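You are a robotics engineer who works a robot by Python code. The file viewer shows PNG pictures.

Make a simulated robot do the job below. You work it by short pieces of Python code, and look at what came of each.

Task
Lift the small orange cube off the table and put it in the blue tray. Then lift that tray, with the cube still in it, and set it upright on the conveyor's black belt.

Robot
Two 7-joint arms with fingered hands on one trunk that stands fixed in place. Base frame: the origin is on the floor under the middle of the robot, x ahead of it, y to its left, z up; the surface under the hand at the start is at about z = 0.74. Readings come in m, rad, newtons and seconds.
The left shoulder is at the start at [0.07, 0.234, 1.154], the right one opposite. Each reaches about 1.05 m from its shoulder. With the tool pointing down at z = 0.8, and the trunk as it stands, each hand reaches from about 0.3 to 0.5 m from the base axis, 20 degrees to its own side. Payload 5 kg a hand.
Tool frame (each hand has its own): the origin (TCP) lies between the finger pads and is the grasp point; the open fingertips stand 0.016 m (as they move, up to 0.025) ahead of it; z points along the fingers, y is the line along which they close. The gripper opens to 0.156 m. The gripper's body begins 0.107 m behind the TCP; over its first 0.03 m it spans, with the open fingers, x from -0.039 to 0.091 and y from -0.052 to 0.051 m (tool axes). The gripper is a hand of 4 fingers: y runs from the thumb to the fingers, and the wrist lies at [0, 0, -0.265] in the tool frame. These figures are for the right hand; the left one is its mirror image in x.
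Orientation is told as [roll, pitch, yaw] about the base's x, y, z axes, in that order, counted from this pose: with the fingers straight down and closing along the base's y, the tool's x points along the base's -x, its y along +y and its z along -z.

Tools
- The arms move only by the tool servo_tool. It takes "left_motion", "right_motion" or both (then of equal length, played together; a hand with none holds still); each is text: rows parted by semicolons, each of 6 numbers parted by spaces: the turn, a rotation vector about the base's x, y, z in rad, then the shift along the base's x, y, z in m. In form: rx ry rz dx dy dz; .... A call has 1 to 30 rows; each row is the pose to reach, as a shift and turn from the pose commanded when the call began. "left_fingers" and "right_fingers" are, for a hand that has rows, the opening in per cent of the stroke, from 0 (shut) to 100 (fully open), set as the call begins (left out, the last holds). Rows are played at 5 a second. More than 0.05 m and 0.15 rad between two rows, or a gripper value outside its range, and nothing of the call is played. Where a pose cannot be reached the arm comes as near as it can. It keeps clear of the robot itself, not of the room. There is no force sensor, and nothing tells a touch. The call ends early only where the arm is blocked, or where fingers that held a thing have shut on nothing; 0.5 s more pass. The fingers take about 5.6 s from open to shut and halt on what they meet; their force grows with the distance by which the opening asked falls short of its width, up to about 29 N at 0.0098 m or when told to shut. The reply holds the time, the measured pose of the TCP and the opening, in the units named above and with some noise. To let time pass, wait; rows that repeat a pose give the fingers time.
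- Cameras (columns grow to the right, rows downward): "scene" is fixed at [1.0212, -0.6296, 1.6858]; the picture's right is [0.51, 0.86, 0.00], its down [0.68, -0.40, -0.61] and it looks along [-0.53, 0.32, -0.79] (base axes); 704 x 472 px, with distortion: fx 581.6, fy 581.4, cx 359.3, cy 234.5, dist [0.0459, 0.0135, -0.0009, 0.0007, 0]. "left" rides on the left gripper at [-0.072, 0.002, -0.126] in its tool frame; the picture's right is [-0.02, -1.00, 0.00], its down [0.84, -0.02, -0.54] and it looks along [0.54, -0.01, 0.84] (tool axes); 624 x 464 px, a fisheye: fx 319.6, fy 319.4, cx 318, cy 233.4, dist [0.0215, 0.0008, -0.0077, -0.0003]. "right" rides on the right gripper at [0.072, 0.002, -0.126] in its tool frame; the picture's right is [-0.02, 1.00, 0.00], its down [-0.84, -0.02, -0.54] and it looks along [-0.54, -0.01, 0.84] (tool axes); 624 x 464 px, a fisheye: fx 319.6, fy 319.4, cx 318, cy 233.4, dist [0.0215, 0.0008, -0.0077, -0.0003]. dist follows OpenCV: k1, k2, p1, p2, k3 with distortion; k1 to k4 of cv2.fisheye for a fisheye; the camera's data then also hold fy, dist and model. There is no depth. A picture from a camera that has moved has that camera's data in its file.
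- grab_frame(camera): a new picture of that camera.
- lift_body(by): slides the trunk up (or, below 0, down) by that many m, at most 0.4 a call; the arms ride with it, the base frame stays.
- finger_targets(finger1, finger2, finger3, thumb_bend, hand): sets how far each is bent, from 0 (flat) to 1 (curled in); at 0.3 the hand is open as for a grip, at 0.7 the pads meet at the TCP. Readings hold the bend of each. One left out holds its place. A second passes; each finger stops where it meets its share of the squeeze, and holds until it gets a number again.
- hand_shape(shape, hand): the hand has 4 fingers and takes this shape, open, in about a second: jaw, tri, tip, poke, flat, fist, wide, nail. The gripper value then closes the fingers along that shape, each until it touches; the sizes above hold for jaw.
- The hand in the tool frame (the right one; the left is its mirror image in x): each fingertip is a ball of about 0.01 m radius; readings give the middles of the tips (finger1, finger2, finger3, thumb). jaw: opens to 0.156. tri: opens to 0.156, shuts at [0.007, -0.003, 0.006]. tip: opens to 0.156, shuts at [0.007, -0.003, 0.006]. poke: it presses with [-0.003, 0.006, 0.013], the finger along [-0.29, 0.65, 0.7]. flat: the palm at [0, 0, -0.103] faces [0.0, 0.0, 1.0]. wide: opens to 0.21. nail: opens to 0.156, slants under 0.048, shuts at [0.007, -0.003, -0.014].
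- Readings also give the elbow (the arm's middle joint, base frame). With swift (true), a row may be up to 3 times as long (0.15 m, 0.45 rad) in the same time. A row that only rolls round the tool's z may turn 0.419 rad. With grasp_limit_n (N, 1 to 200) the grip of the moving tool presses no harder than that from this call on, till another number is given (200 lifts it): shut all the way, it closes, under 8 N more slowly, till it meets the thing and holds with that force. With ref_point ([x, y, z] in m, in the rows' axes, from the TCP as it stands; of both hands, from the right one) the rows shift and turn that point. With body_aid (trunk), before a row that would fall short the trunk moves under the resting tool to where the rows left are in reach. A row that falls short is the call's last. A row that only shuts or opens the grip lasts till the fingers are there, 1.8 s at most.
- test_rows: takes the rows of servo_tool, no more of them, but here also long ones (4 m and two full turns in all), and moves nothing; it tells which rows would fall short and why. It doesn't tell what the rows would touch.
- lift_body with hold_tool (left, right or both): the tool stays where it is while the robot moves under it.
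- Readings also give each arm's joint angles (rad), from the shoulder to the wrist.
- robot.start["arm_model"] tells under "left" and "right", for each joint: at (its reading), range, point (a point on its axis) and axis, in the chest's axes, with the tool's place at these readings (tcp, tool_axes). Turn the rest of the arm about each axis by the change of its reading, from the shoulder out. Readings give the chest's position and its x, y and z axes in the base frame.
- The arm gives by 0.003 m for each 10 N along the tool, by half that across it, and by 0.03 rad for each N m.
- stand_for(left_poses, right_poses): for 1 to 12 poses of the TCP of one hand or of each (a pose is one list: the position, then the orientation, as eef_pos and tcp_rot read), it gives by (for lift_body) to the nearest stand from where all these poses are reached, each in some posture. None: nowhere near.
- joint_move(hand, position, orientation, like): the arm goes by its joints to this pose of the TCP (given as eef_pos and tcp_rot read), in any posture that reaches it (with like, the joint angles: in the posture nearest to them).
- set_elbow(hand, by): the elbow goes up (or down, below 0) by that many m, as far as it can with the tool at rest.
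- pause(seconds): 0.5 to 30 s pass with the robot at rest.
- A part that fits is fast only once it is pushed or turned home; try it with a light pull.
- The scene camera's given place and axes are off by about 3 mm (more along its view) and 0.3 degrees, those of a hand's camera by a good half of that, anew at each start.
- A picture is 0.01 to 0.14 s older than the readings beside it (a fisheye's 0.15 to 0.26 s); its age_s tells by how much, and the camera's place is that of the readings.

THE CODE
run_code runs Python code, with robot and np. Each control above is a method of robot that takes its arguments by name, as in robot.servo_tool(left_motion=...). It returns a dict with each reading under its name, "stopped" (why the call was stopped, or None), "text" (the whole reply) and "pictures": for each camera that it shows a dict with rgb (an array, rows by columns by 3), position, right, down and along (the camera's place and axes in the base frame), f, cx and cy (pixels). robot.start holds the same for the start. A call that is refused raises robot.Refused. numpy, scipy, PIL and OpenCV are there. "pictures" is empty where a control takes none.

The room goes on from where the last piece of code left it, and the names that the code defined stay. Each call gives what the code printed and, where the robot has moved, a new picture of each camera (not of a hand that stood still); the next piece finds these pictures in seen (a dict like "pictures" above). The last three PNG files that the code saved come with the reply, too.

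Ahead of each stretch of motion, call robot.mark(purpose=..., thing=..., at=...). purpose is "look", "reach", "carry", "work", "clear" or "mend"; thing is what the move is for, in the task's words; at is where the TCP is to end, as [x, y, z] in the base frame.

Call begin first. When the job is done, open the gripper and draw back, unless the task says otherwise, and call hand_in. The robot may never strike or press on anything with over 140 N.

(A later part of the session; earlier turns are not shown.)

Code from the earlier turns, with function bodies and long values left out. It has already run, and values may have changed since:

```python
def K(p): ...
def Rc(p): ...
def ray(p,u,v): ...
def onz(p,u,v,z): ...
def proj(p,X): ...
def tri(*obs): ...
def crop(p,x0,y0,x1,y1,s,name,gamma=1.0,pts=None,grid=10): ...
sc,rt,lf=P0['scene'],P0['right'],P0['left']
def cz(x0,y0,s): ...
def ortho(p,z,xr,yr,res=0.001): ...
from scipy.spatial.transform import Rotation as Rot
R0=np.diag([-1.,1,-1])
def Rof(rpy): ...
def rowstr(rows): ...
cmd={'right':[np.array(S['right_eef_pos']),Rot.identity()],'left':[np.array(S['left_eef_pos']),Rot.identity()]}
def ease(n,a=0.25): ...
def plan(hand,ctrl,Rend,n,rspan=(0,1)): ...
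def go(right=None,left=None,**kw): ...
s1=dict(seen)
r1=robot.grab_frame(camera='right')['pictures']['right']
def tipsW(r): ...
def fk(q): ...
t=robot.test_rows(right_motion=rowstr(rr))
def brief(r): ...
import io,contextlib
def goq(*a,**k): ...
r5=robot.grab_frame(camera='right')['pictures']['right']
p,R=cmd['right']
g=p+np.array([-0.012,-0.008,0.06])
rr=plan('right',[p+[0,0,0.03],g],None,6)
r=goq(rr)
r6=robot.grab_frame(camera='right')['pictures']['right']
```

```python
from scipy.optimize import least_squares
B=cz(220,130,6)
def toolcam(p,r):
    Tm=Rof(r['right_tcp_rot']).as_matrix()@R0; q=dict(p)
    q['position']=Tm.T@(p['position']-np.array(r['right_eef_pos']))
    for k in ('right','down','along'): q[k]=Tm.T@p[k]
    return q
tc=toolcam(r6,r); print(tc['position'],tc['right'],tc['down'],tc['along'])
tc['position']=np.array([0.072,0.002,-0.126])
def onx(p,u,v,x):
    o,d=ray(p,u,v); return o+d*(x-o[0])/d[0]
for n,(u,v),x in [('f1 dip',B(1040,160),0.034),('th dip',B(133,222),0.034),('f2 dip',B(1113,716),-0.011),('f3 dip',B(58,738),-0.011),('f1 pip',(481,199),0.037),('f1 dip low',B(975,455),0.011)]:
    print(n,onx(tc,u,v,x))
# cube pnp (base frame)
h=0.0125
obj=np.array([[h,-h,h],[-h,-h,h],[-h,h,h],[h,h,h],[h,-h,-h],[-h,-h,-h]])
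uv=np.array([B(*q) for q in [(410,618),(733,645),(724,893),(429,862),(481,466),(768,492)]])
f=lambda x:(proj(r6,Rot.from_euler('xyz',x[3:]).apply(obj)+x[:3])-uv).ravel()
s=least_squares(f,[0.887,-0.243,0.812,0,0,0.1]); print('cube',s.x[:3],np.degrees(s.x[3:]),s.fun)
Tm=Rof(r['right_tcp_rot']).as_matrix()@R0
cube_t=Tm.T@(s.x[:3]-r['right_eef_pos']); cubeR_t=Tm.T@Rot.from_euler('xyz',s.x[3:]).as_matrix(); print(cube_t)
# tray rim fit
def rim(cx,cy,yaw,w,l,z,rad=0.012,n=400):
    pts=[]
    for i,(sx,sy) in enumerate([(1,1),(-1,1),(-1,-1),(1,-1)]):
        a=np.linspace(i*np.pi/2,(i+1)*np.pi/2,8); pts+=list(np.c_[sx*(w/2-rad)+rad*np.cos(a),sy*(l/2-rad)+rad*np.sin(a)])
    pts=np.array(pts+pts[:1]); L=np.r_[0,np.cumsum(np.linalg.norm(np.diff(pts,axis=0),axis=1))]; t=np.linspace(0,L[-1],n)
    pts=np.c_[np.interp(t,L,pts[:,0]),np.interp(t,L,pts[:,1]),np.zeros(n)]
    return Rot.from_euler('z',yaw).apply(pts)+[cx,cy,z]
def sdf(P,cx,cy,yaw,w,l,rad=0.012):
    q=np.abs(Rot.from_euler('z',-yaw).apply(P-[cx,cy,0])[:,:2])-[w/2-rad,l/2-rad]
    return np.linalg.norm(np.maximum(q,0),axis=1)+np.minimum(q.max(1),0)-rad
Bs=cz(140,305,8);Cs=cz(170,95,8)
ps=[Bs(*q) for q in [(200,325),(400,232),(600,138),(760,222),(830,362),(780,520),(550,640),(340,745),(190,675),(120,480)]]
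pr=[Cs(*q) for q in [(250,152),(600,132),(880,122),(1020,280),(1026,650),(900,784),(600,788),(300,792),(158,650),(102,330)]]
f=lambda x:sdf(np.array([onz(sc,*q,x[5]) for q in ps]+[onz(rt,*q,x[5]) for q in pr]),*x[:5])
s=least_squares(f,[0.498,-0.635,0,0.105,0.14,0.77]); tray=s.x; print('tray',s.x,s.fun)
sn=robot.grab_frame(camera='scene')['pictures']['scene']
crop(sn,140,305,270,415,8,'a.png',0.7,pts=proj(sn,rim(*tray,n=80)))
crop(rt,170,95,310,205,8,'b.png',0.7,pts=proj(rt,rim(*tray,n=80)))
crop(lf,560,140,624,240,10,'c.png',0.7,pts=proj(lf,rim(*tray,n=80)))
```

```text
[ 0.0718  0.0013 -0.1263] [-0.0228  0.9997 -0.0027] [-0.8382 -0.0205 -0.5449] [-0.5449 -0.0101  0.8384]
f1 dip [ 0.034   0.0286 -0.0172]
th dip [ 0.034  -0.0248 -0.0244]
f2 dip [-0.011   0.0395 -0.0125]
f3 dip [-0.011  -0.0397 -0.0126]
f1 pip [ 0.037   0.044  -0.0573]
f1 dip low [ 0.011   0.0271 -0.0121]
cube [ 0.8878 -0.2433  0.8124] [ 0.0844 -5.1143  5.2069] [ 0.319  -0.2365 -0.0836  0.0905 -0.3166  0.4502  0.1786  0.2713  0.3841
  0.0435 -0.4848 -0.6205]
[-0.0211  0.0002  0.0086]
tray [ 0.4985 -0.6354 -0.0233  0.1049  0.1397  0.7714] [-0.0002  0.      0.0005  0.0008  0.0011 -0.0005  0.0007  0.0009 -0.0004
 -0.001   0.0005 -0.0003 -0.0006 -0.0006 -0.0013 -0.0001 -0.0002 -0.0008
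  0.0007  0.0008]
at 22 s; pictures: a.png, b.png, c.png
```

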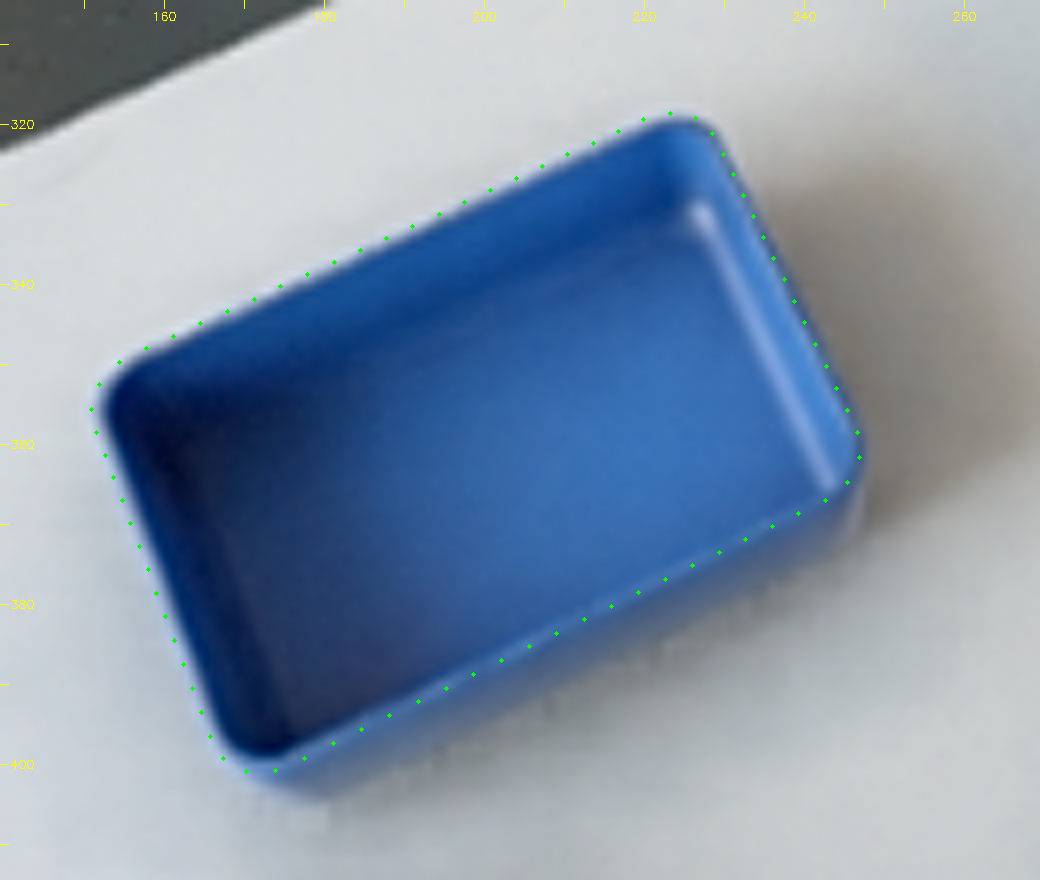

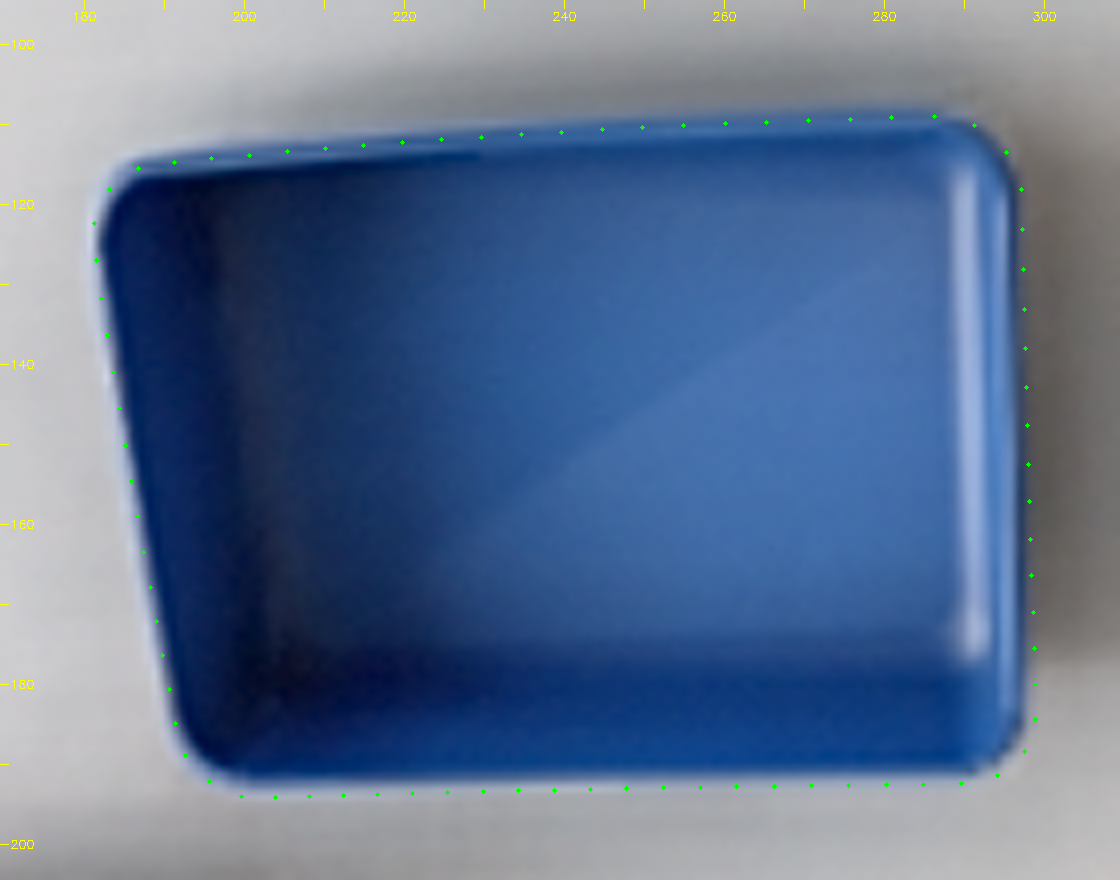

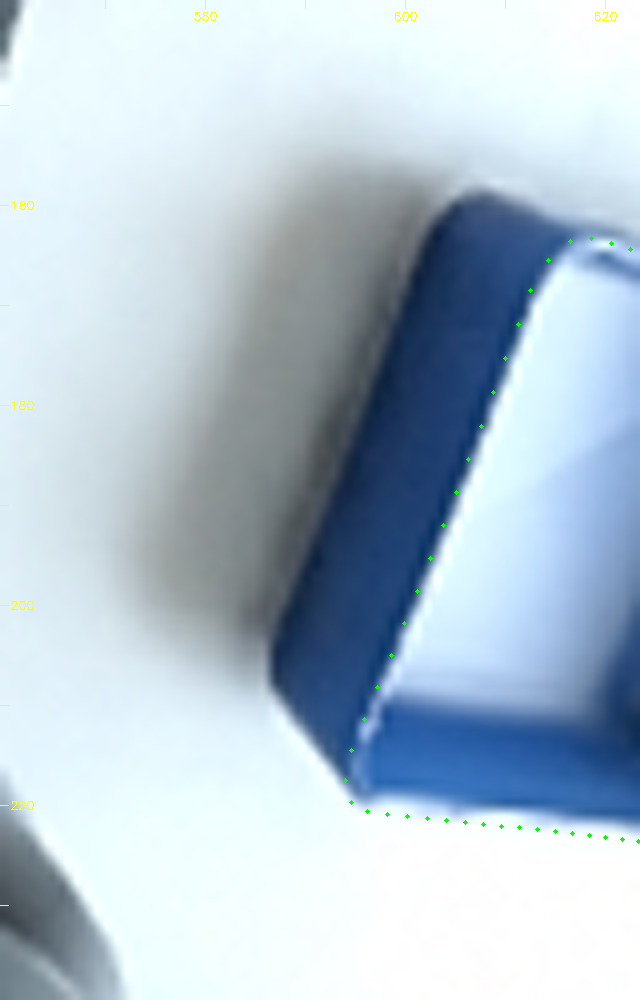

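```python
p,R=cmd['right']
Rp=Rof([-0.14,0,0.03])
pre=[0.494,-0.635,0.815]
rr=plan('right',[(0.85,-0.30,0.92),(0.52,-0.61,0.90),(0.494,-0.635,0.89),pre],Rp,22,rspan=(0.03,0.92))
t=robot.test_rows(right_motion=rowstr(np.vstack([rr,rr[-1]-[0,0,0,0,0,0.05]]))); print(t['text']); print(rr[:,3:]+p)
if t['text'].startswith('every row'):
    robot.mark(purpose='carry',thing='small orange cube',at=pre)
    r=goq(rr)
    r7=robot.grab_frame(camera='right')['pictures']['right']
    crop(r7,130,60,510,360,3,'a.png',0.7,pts=np.vstack([proj(r7,tipsW(r)),proj(r7,rim(*tray,n=80))]))
```

```text
right max step 0.0331 0.1029
every row is in reach
right fingertips at the last pose, as now bent (base frame): [[0.472, -0.629, 0.764], [0.515, -0.616, 0.757], [0.517, -0.656, 0.764], [0.472, -0.647, 0.765]]
[[ 0.8865 -0.2652  0.8253]
 [ 0.8799 -0.2715  0.8355]
 [ 0.8669 -0.2837  0.8478]
 [ 0.8485 -0.3011  0.8593]
 [ 0.8265 -0.3218  0.8688]
 [ 0.803  -0.3439  0.8761]
 [ 0.7793 -0.3663  0.8817]
 [ 0.7553 -0.3888  0.886 ]
 [ 0.7313 -0.4115  0.8892]
 [ 0.7072 -0.4341  0.8914]
 [ 0.6831 -0.4568  0.8928]
 [ 0.659  -0.4795  0.8933]
 [ 0.6348 -0.5022  0.893 ]
 [ 0.6107 -0.5249  0.8918]
 [ 0.5867 -0.5476  0.8895]
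 [ 0.5627 -0.5702  0.8856]
 [ 0.5391 -0.5924  0.8794]
 [ 0.5173 -0.613   0.8692]
 [ 0.5012 -0.6282  0.8528]
 [ 0.495  -0.6341  0.8332]
 [ 0.494  -0.635   0.8196]
 [ 0.494  -0.635   0.815 ]]
stopped None t 28.7 pos [0.4957, -0.6337, 0.8154] rot [-0.137, -0.001, 0.031] gap 0.0212 bend [0.72, 0.65, 0.65, 0.66] q [0.764, 1.663, -0.974, 1.538, -1.635, 1.349, 1.457] chest [0.0001, -0.0002, 1.154]
[[ 0.4735 -0.6274  0.8139]
 [ 0.517  -0.6134  0.8062]
 [ 0.5173 -0.6536  0.8133]
 [ 0.4744 -0.6455  0.8147]]
at 29 s; pictures: scene, right, a.png
```

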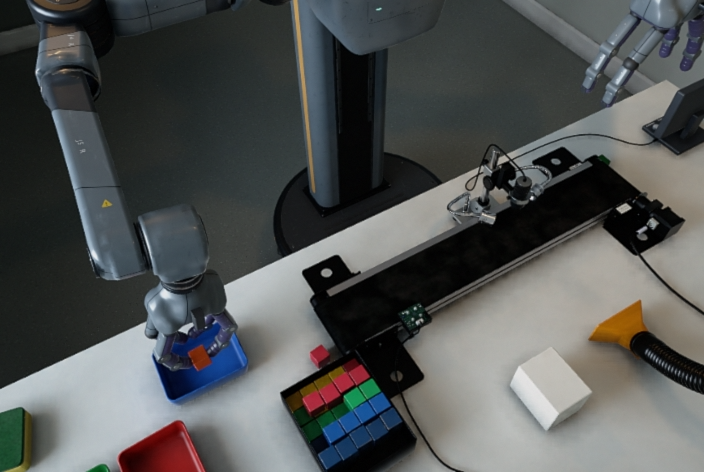

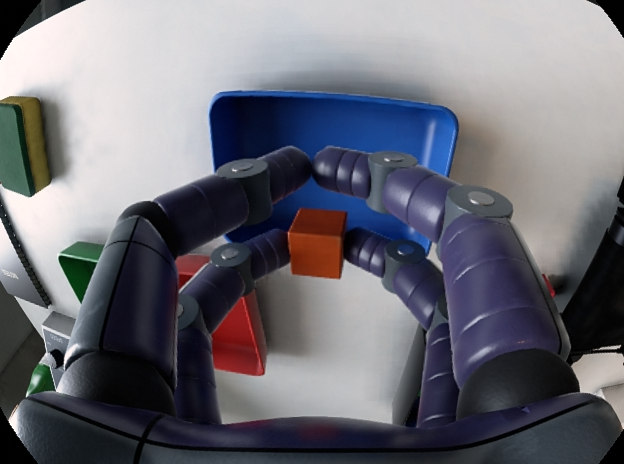

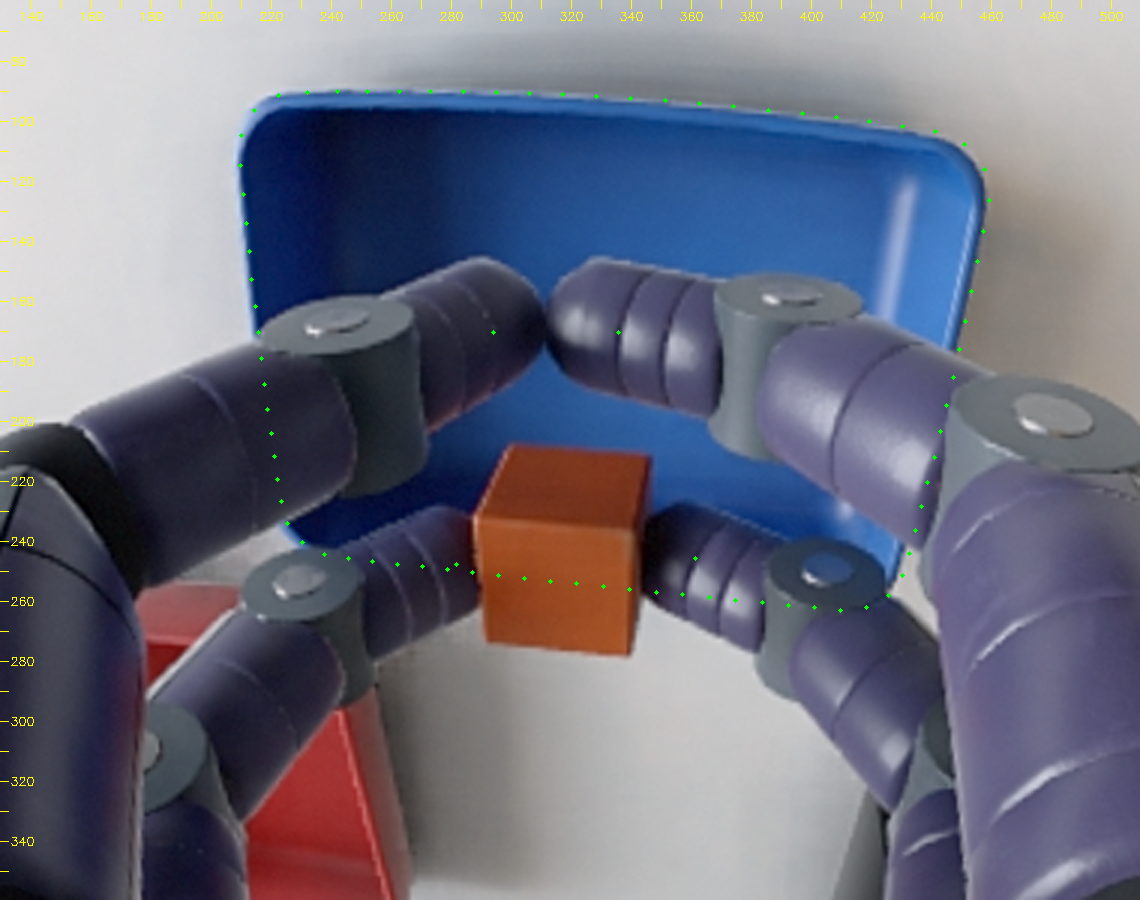

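```python
p,R=cmd['right']
g=p+np.array([-0.001,-0.002,-0.0508])
robot.mark(purpose='carry',thing='small orange cube',at=g.tolist())
r=goq(plan('right',[g],None,7))
r8=robot.grab_frame(camera='right')['pictures']['right']
crop(r8,130,60,510,360,3,'a.png',0.7,pts=proj(r8,rim(*tray,n=80)))
if r['stopped'] is None:
    robot.mark(purpose='clear',thing='small orange cube',at=g.tolist())
    r=goq(np.zeros((1,6)),right_fingers=23); print(r['right_fingertips'])
    r9=robot.grab_frame(camera='right')['pictures']['right']
    crop(r9,130,60,510,360,3,'b.png',0.7,pts=proj(r9,rim(*tray,n=80)))
```

```text
right max step 0.0089 0.0
stopped None t 30.7 pos [0.4926, -0.6354, 0.766] rot [-0.138, -0.002, 0.031] gap 0.0212 bend [0.72, 0.65, 0.65, 0.66] q [0.712, 1.627, -1.016, 1.506, -1.649, 1.253, 1.464] chest [0.0003, 0.0007, 1.1547]
[[ 0.4704 -0.6291  0.7645]
 [ 0.5139 -0.6151  0.7568]
 [ 0.5158 -0.6559  0.7639]
 [ 0.4713 -0.6472  0.7653]]
stopped None t 31.9 pos [0.4922, -0.6358, 0.7655] rot [-0.137, -0.001, 0.031] gap 0.0363 bend [0.61, 0.61, 0.61, 0.61] q [0.712, 1.627, -1.016, 1.504, -1.649, 1.253, 1.464] chest [0.0005, 0.0004, 1.1546]
[[ 0.4691 -0.6104  0.7556]
 [ 0.5134 -0.6093  0.7553]
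 [ 0.5147 -0.664   0.7627]
 [ 0.4715 -0.6641  0.7637]]
[[0.0223, 0.0272, 0.0062], [-0.022, 0.027, 0.0066], [-0.0216, -0.0282, 0.0067], [0.0216, -0.0271, 0.0055]]
at 32 s; pictures: scene, right, a.png, b.png
```

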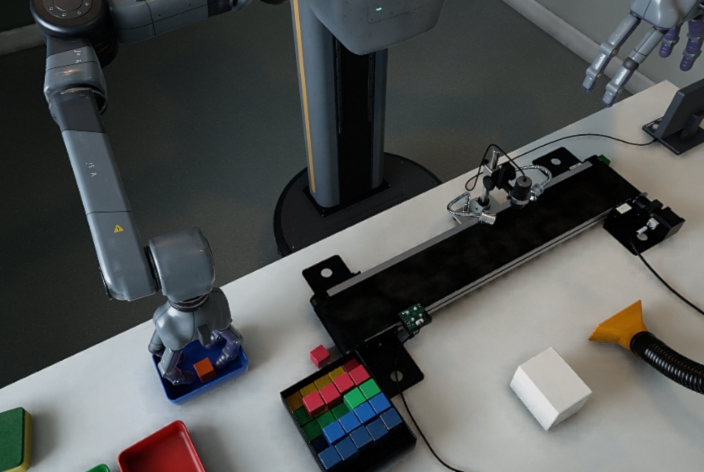

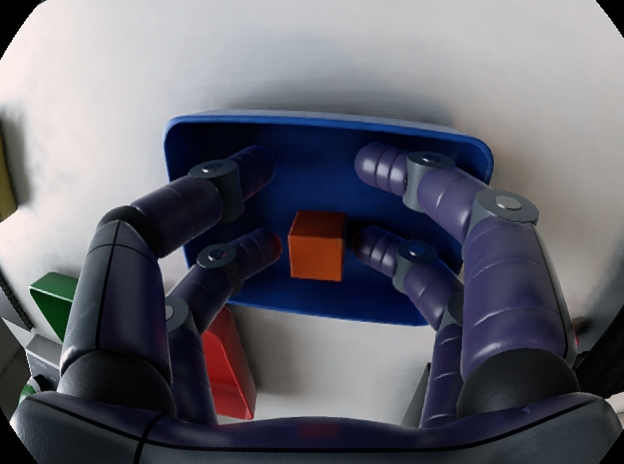

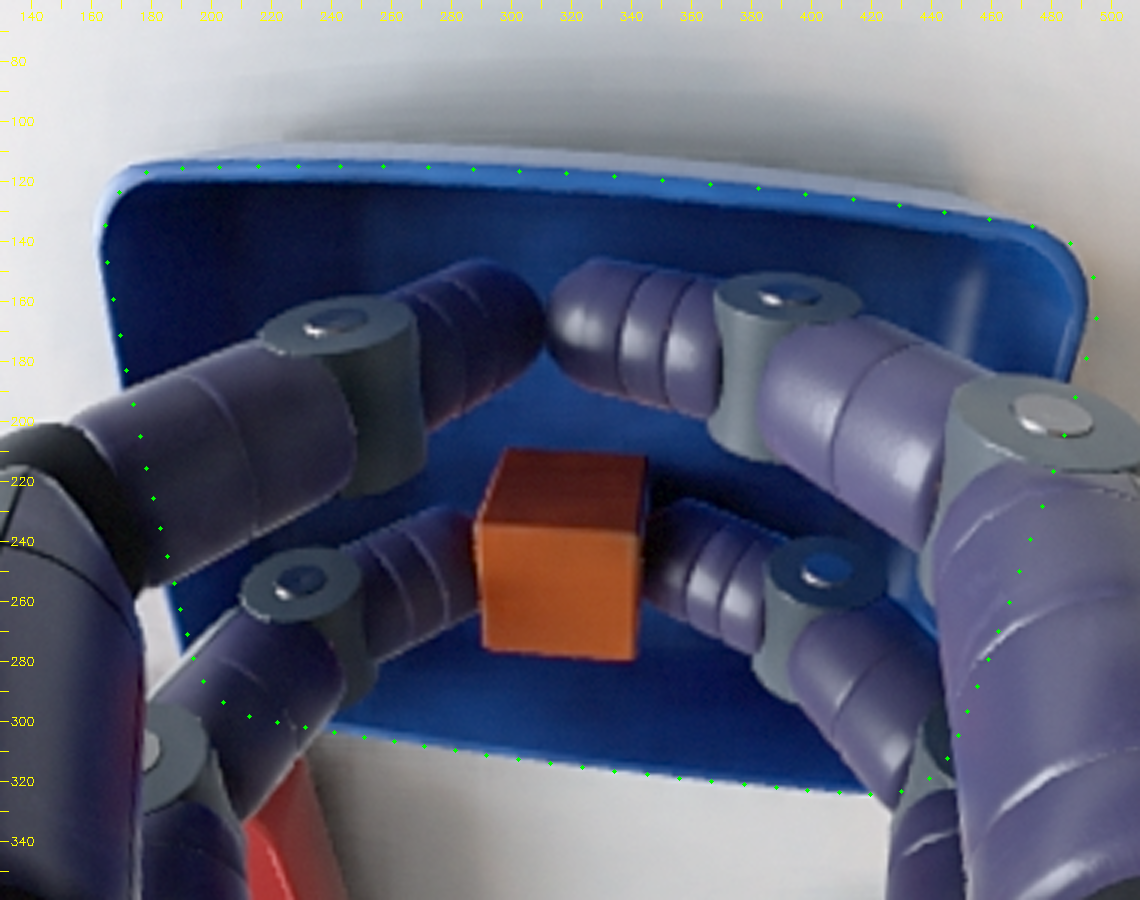

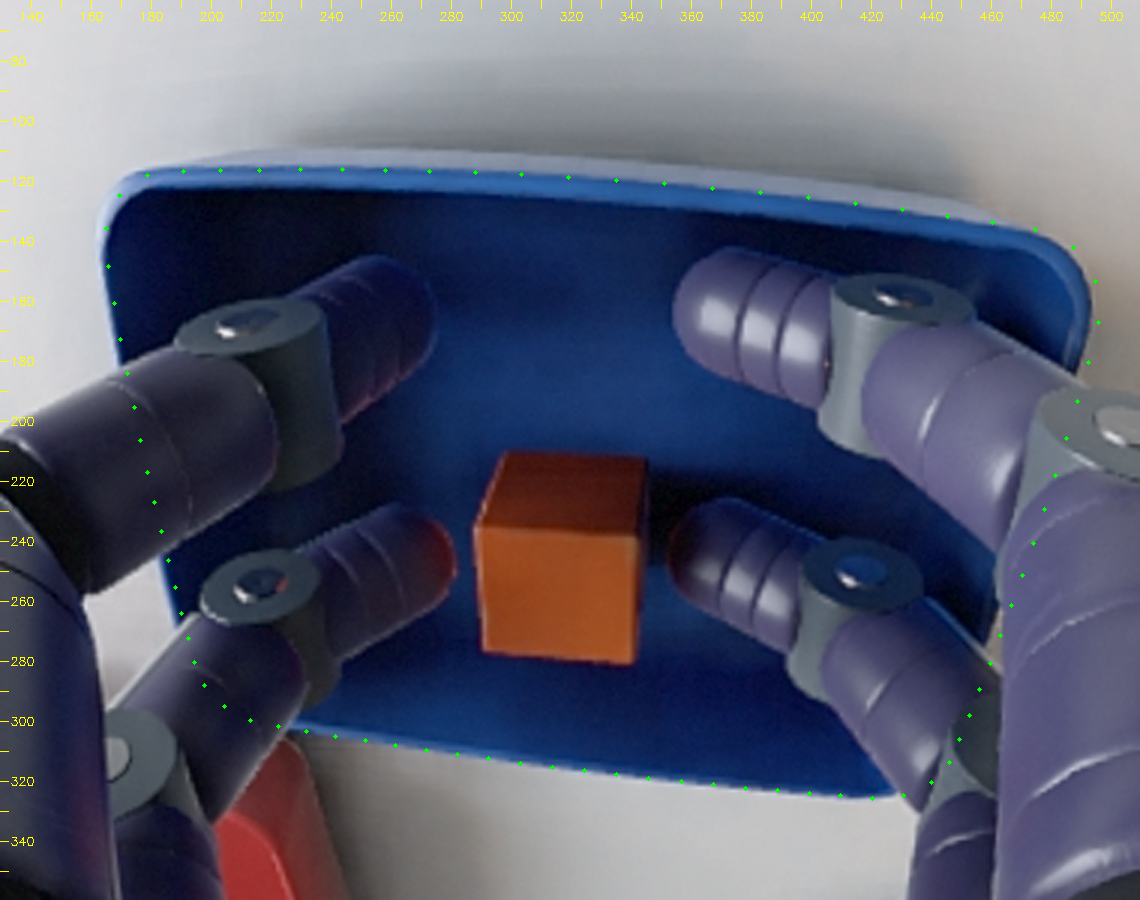

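```python
A=cz(420,130,6);C=cz(130,100,5)
def dense(pl,n=200):
    pl=np.array(pl,float);L=np.r_[0,np.cumsum(np.linalg.norm(np.diff(pl,axis=0),axis=1))];t=np.linspace(0,L[-1],n)
    return np.c_[np.interp(t,L,pl[:,0]),np.interp(t,L,pl[:,1])]
sc_neck=dense([A(*q) for q in [(355,515),(290,512),(230,505),(190,492),(170,465),(185,435),(230,405),(280,383),(293,390)]])
neck=[]
for q in [(765,315),(830,355),(900,392),(950,430),(980,480),(965,525),(900,555),(800,572),(700,578),(615,575)]:
    c=[tri((sc,*s_),(lf,*C(*q))) for s_ in sc_neck]; e=np.array([k[1][0]+0.02*abs(k[0][2]-0.85) for k in c]); i=e.argmin(); print(q,i,c[i]); neck.append(c[i][0])
neck=np.array(neck)
sn=robot.grab_frame(camera='scene')['pictures']['scene']
crop(sn,385,285,450,350,14,'a.png',0.55)
crop(r1,560,100,624,230,8,'b.png',0.55)
crop(s1['left'],560,60,624,150,10,'c.png',0.55)
```

```text
(765, 315) 1 (array([ 0.5354, -0.0796,  0.8466]), [0.0001, 0.0001])
(830, 355) 25 (array([ 0.5283, -0.0912,  0.8476]), [0.0001, 0.0001])
(900, 392) 49 (array([ 0.5226, -0.104 ,  0.8511]), [0.0001, 0.0001])
(950, 430) 70 (array([ 0.5154, -0.1132,  0.8516]), [0.0001, 0.0001])
(980, 480) 91 (array([ 0.5048, -0.119 ,  0.8501]), [0.0, 0.0])
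(965, 525) 106 (array([ 0.4933, -0.1166,  0.8465]), [0.0001, 0.0001])
(900, 555) 115 (array([ 0.4774, -0.104 ,  0.8298]), [0.0, 0.0])
(800, 572) 192 (array([ 0.5017, -0.0878,  0.8803]), [0.0001, 0.0001])
(700, 578) 193 (array([ 0.4809, -0.0652,  0.8469]), [0.0001, 0.0001])
(615, 575) 198 (array([ 0.4612, -0.0404,  0.8117]), [0.0001, 0.0001])
at 32 s; pictures: a.png, b.png, c.png
```

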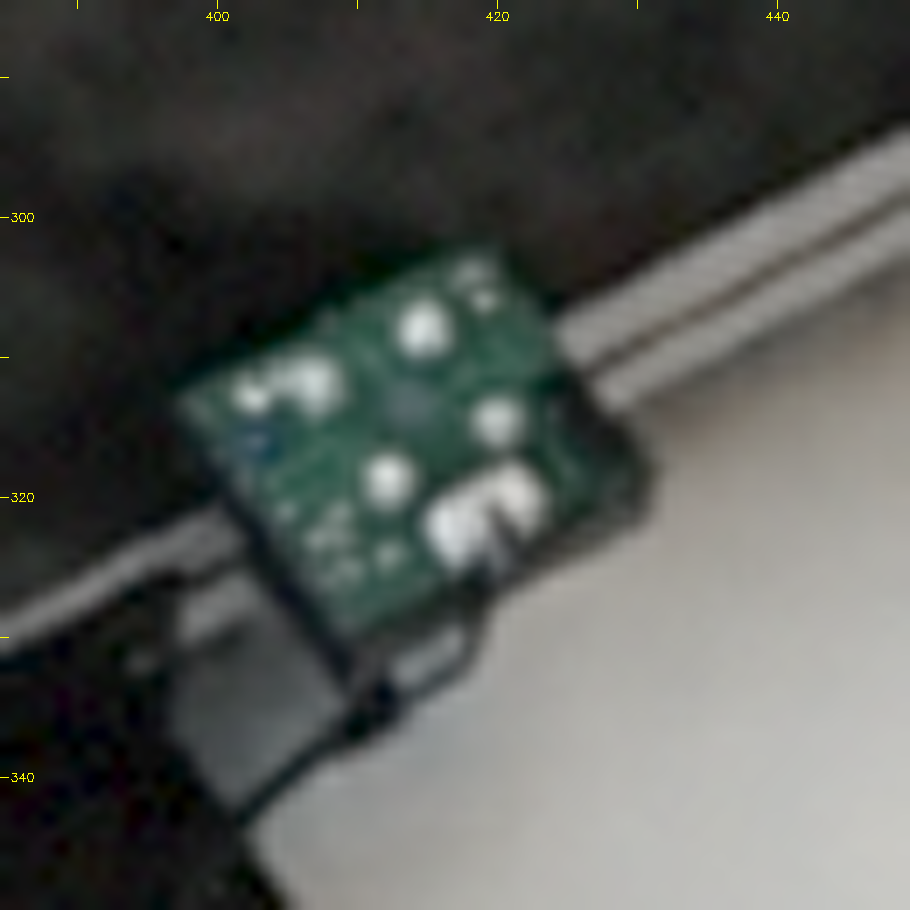

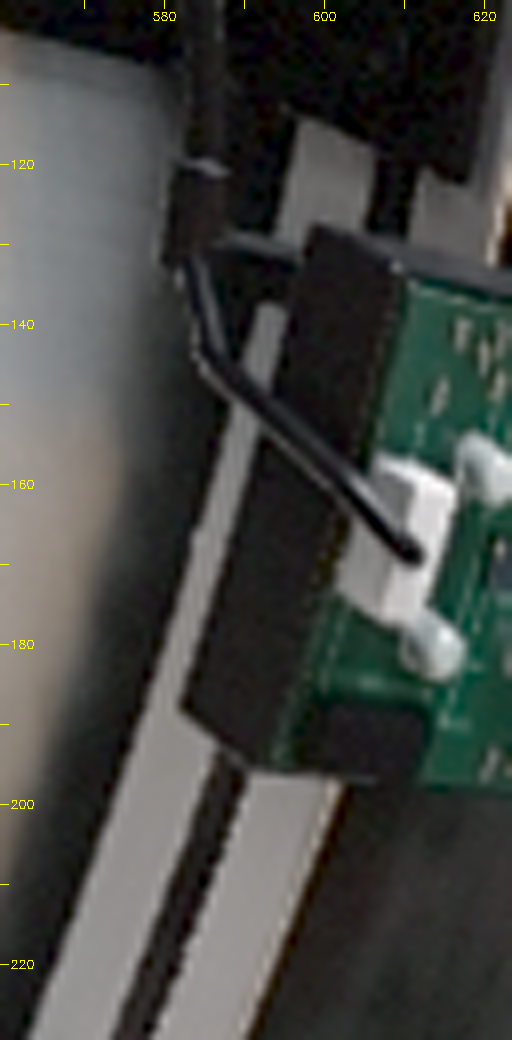

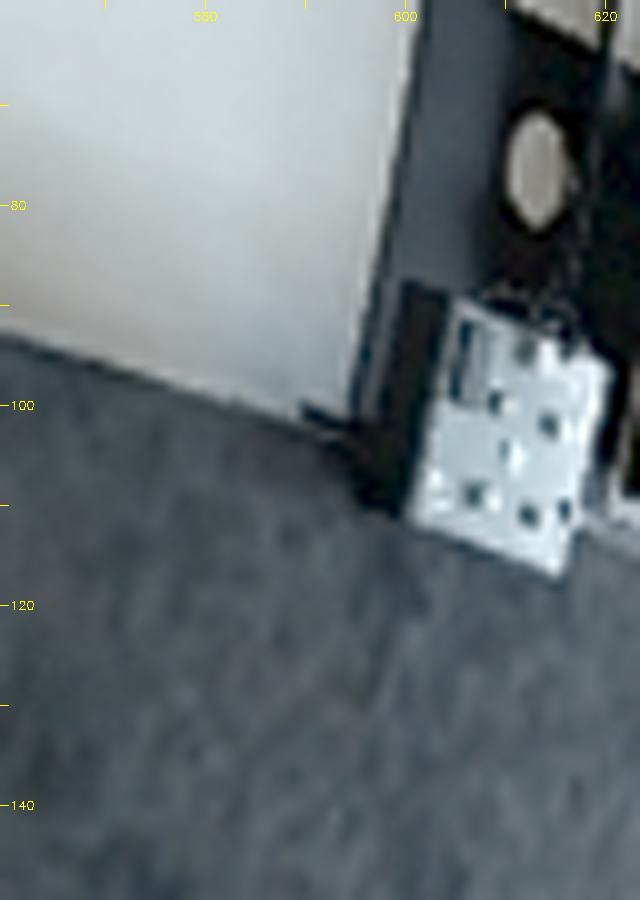

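```python
p,R=cmd['right']; print(p)
Rtr=Rof([0,0,np.pi/2+tray[2]])
n=17
tt=np.arange(1,n+1)
zs=np.interp(tt,[0,1,2,3,4,5,7,10,14,17],[0,0.010,0.024,0.035,0.042,0.046,0.049,0.048,0.041,0.034])
fr=np.r_[0,0,0,ease(n-3,0.2)]
pre=np.array([0.4985,-0.636,p[2]+0.034])
rr=np.c_[fr[:,None]*(Rtr*R.inv()).as_rotvec(),fr*(pre[0]-p[0]),fr*(pre[1]-p[1]),zs]
print(np.linalg.norm(np.diff(rr[:,:3],axis=0),axis=1).max())
t=robot.test_rows(right_motion=rowstr(np.vstack([rr,rr[-1]-[0,0,0,0,0,0.04]]))); print(t['text'])
if t['text'].startswith('every row'):
    robot.mark(purpose='reach',thing='blue tray',at=pre.tolist())
    r=goq(rr,right_fingers=84)
    r10=robot.grab_frame(camera='right')['pictures']['right']
    crop(r10,130,40,510,360,3,'a.png',0.7,pts=np.vstack([proj(r10,tipsW(r)),proj(r10,rim(*tray,n=80))]))
```

```text
[ 0.493  -0.637   0.7642]
0.127260498842578
every row is in reach
right fingertips at the last pose, as now bent (base frame): [[0.471, -0.658, 0.753], [0.472, -0.614, 0.753], [0.527, -0.615, 0.753], [0.525, -0.659, 0.753]]
stopped None t 35.8 pos [0.4976, -0.6356, 0.8004] rot [-0.001, 0.0, 1.543] gap 0.1314 bend [0.37, 0.36, 0.36, 0.36] q [0.703, 1.632, -0.955, 1.419, -1.484, 1.33, -0.182] chest [0.0003, 0.0005, 1.1546]
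[[ 0.4224 -0.6557  0.793 ]
 [ 0.4239 -0.612   0.7936]
 [ 0.5726 -0.6158  0.7948]
 [ 0.5711 -0.6596  0.7938]]
at 36 s; pictures: scene, right, a.png
```

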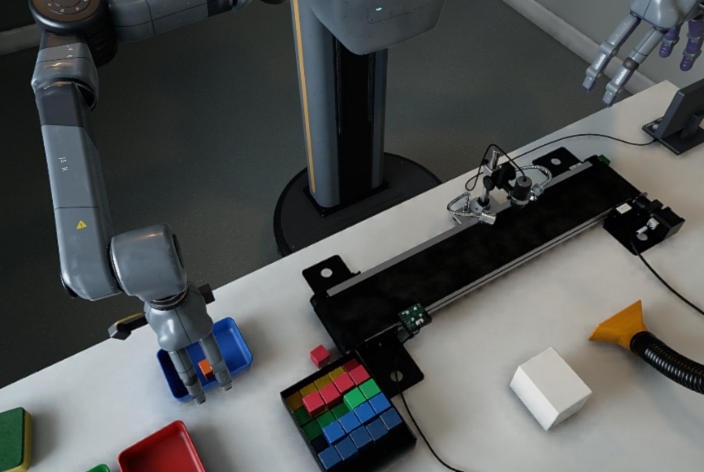

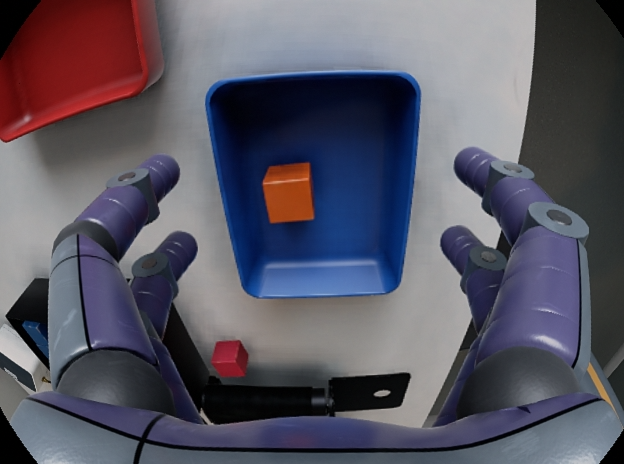

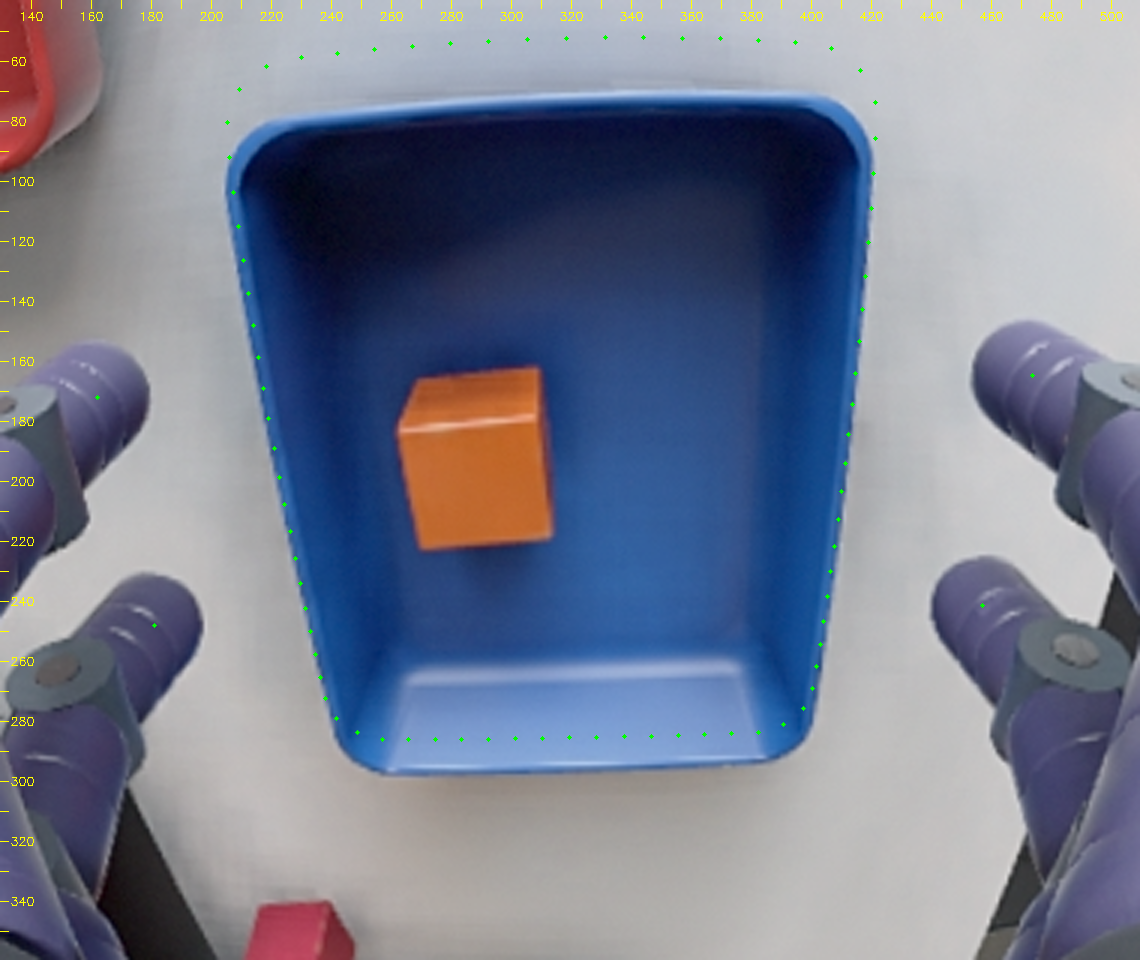

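```python
B=cz(130,40,3)
pp=[B(*q) for q in [(350,110),(550,96),(780,92),(870,230),(850,450),(820,680),(720,767),(580,772),(430,773),(322,690),(272,450),(232,240)]]
f=lambda x:np.r_[sdf(np.array([onz(r10,*q,0.7714) for q in pp]),*x)]
s=least_squares(f,tray[:5]); tray2=np.r_[s.x,0.7714]; print(tray2,s.fun)
p,R=cmd['right']
g=np.array([tray2[0]+0.0005,tray2[1]-0.002,0.7605])
robot.mark(purpose='reach',thing='blue tray',at=g.tolist())
r=goq(plan('right',[[g[0],g[1],0.785],g],None,6),right_fingers=78)
r11=robot.grab_frame(camera='right')['pictures']['right']
crop(r11,130,40,510,380,3,'a.png',0.7,pts=np.vstack([proj(r11,tipsW(r)),proj(r11,rim(*tray2,n=80))]))
```

```text
[ 0.4987 -0.6258 -0.0121  0.1063  0.1411  0.7714] [-0.0001 -0.0002  0.0003 -0.     -0.      0.0001  0.0002  0.0002 -0.0004
  0.0001 -0.0004  0.0002]
right max step 0.008 0.0
stopped None t 37.3 pos [0.5001, -0.6274, 0.7611] rot [0.001, -0.001, 1.545] gap 0.1199 bend [0.39, 0.39, 0.39, 0.4] q [0.668, 1.592, -0.979, 1.407, -1.501, 1.269, -0.164] chest [0.0006, 0.0004, 1.1546]
[[ 0.4303 -0.6475  0.7553]
 [ 0.4311 -0.6034  0.7549]
 [ 0.5711 -0.6078  0.7545]
 [ 0.5693 -0.6515  0.7551]]
at 37 s; pictures: scene, right, a.png
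```

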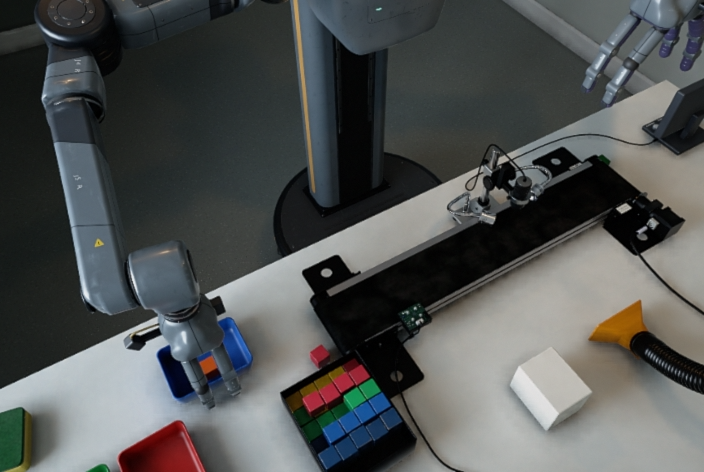

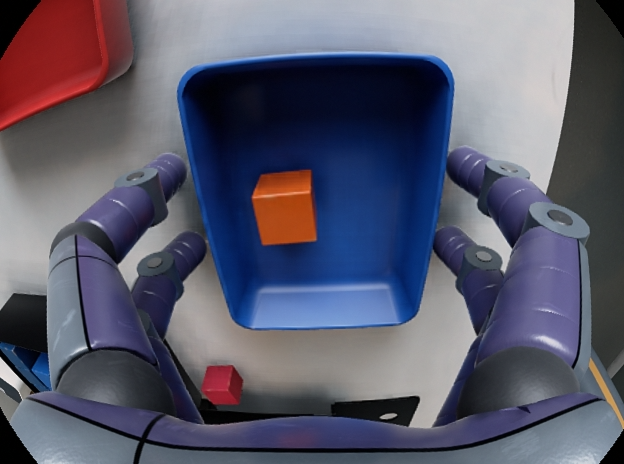

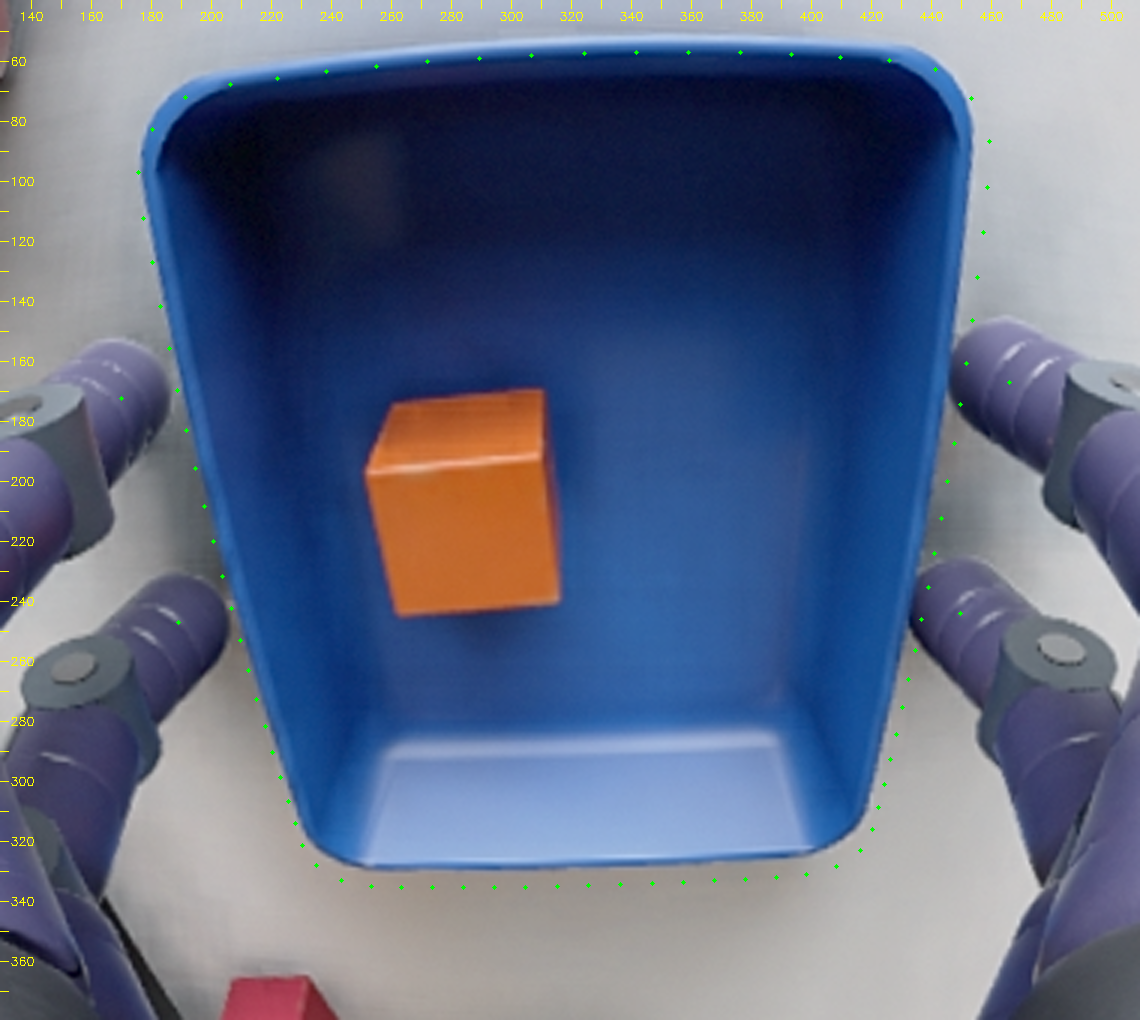

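```python
robot.mark(purpose='reach',thing='blue tray',at=cmd['right'][0].tolist())
r=goq(np.zeros((1,6)),right_fingers=55,grasp_limit_n=14); print(r['right_fingertips'])
rg=r
r12=robot.grab_frame(camera='right')['pictures']['right']
crop(r12,130,40,510,380,3,'a.png',0.7,pts=proj(r12,tipsW(r)))
```

```text
stopped None t 38.5 pos [0.5, -0.6277, 0.7611] rot [0.001, -0.001, 1.543] gap 0.0956 bend [0.47, 0.46, 0.45, 0.45] q [0.668, 1.593, -0.979, 1.408, -1.501, 1.267, -0.164] chest [0.0006, 0.0003, 1.1546]
[[ 0.4444 -0.6491  0.7548]
 [ 0.4448 -0.604   0.7555]
 [ 0.5591 -0.6072  0.7544]
 [ 0.5595 -0.6512  0.7544]]
[[0.0229, 0.055, 0.0063], [-0.0222, 0.0558, 0.0057], [-0.0221, -0.0585, 0.0067], [0.0218, -0.0601, 0.0066]]
at 39 s; pictures: scene, right, a.png
```

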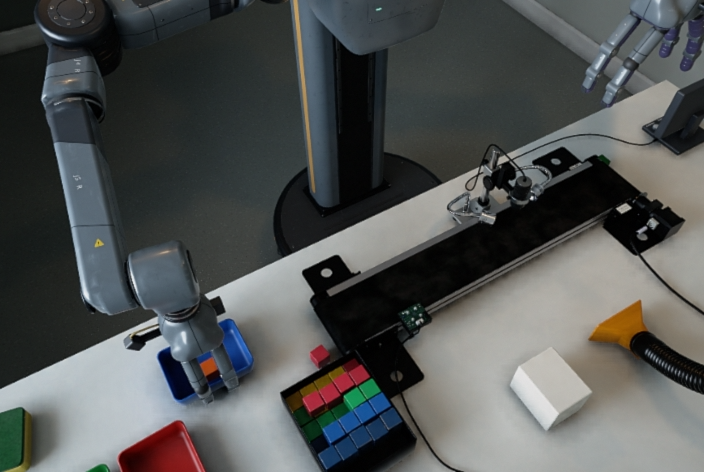

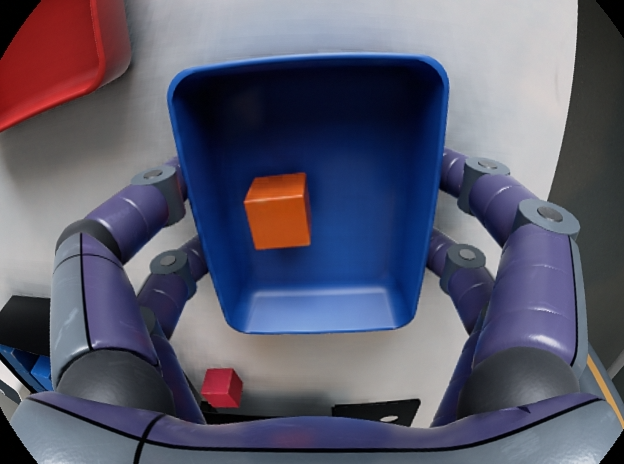

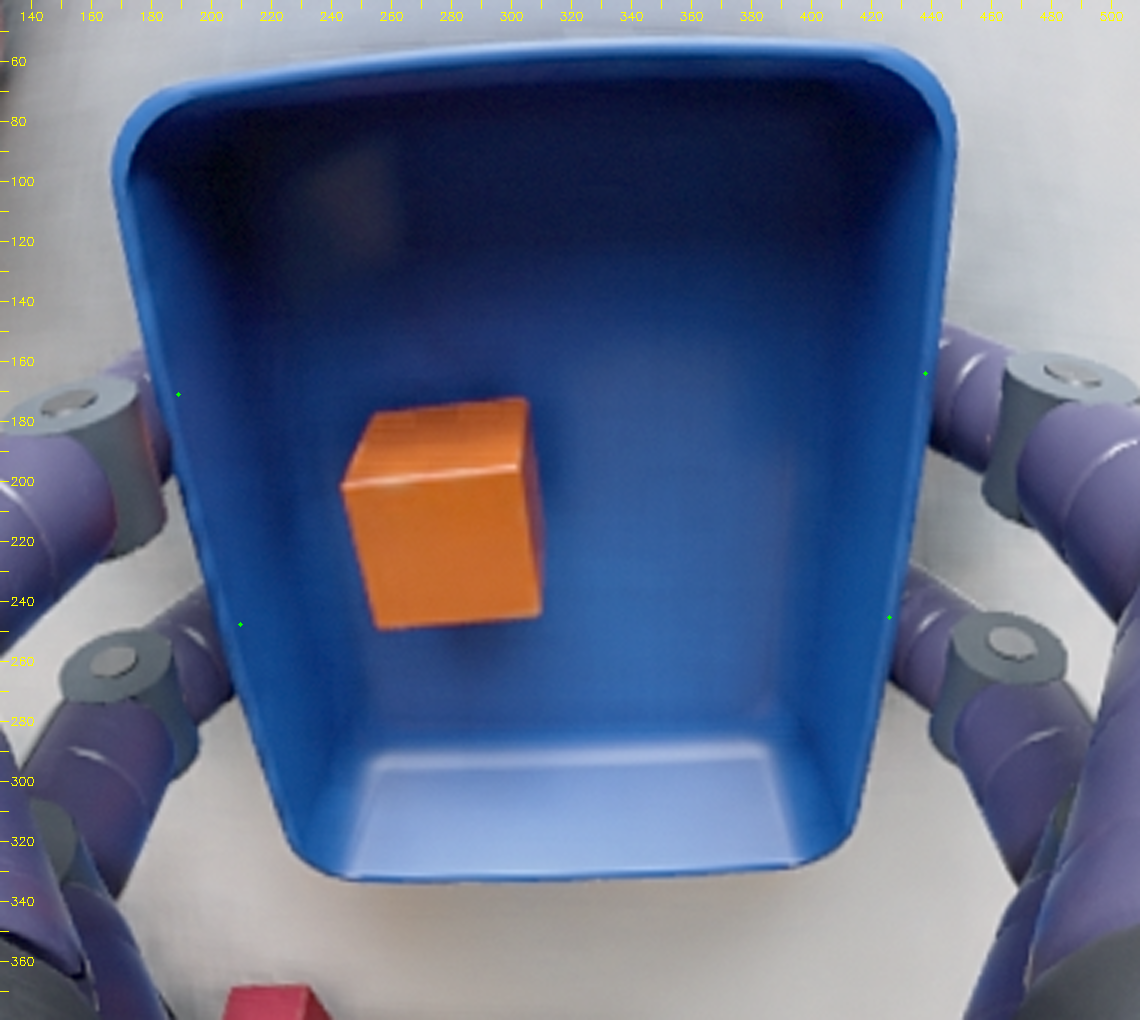

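```python
B=cz(130,40,3)
pp=[B(*q) for q in [(300,72),(550,52),(800,46),(952,220),(925,470),(880,730),(720,872),(560,880),(400,882),(258,740),(185,490),(122,250)]]
for z in (0.768,0.77,0.7714):
    s=least_squares(lambda x:sdf(np.array([onz(r12,*q,z) for q in pp]),*x),tray[:5]); print(z,s.x)
p,R=cmd['right']
Rb=Rof([0,0,np.pi/2])
pre=[0.566,-0.222,0.858]
rr=plan('right',[p+[0,0,0.15],(0.515,-0.59,0.885),(0.566,-0.33,0.89),pre],Rb,22,rspan=(0.15,0.9))
t=robot.test_rows(right_motion=rowstr(np.vstack([rr,rr[-1]+[0,0,0,0,0.035,-0.05]]))); print(t['text']); print(rr[:,3:]+p)
if t['text'].startswith('every row'):
    robot.mark(purpose='carry',thing='blue tray',at=pre)
    r=goq(rr)
    r13=robot.grab_frame(camera='right')['pictures']['right']
    l13=robot.grab_frame(camera='left')['pictures']['left']
    s13=robot.grab_frame(camera='scene')['pictures']['scene']
    belt=np.array([[x,y,0.787] for x in (0.515,0.622) for y in np.arange(-0.4,0.2,0.01)])
    crop(r13,60,0,580,440,2,'a.png',0.55,pts=np.vstack([proj(r13,belt),proj(r13,neck[:6])]),grid=50)
    crop(s13,330,170,540,350,5,'b.png',0.6)
```

```text
0.768 [ 0.5019 -0.6253  0.0048  0.1083  0.1436]
0.77 [ 0.5018 -0.6266  0.0048  0.1064  0.1411]
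0.7714 [ 0.5018 -0.6274  0.0048  0.1052  0.1395]
right max step 0.0276 0.0017
every row is in reach
right fingertips at the last pose, as now bent (base frame): [[0.511, -0.209, 0.803], [0.51, -0.165, 0.803], [0.624, -0.165, 0.803], [0.626, -0.209, 0.802]]
[[ 0.4992 -0.6277  0.7645]
 [ 0.4993 -0.6276  0.7759]
 [ 0.4996 -0.6267  0.7939]
 [ 0.5006 -0.6237  0.8169]
 [ 0.503  -0.6153  0.8417]
 [ 0.5076 -0.5977  0.862 ]
 [ 0.5133 -0.5735  0.8738]
 [ 0.5191 -0.5472  0.8798]
 [ 0.5247 -0.5204  0.8827]
 [ 0.53   -0.4933  0.8839]
 [ 0.5351 -0.4662  0.8841]
 [ 0.54   -0.439   0.8834]
 [ 0.5446 -0.4118  0.8823]
 [ 0.549  -0.3846  0.8807]
 [ 0.5531 -0.3574  0.8786]
 [ 0.5568 -0.3302  0.8761]
 [ 0.5602 -0.303   0.873 ]
 [ 0.5629 -0.277   0.8695]
 [ 0.5647 -0.2543  0.8656]
 [ 0.5657 -0.2367  0.8619]
 [ 0.566  -0.2257  0.8591]
 [ 0.566  -0.222   0.858 ]]
stopped None t 43.5 pos [0.5645, -0.2227, 0.8584] rot [-0.001, 0.002, 1.57] gap 0.0952 bend [0.47, 0.46, 0.45, 0.45] q [1.009, 0.986, -0.956, 1.782, -1.845, 1.756, 0.679] chest [0.0006, 0.0004, 1.1544]
[[ 0.5095 -0.2456  0.8521]
 [ 0.5087 -0.2005  0.8526]
 [ 0.623  -0.2007  0.8517]
 [ 0.6247 -0.2444  0.8526]]
at 44 s; pictures: scene, right, a.png, b.png
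```

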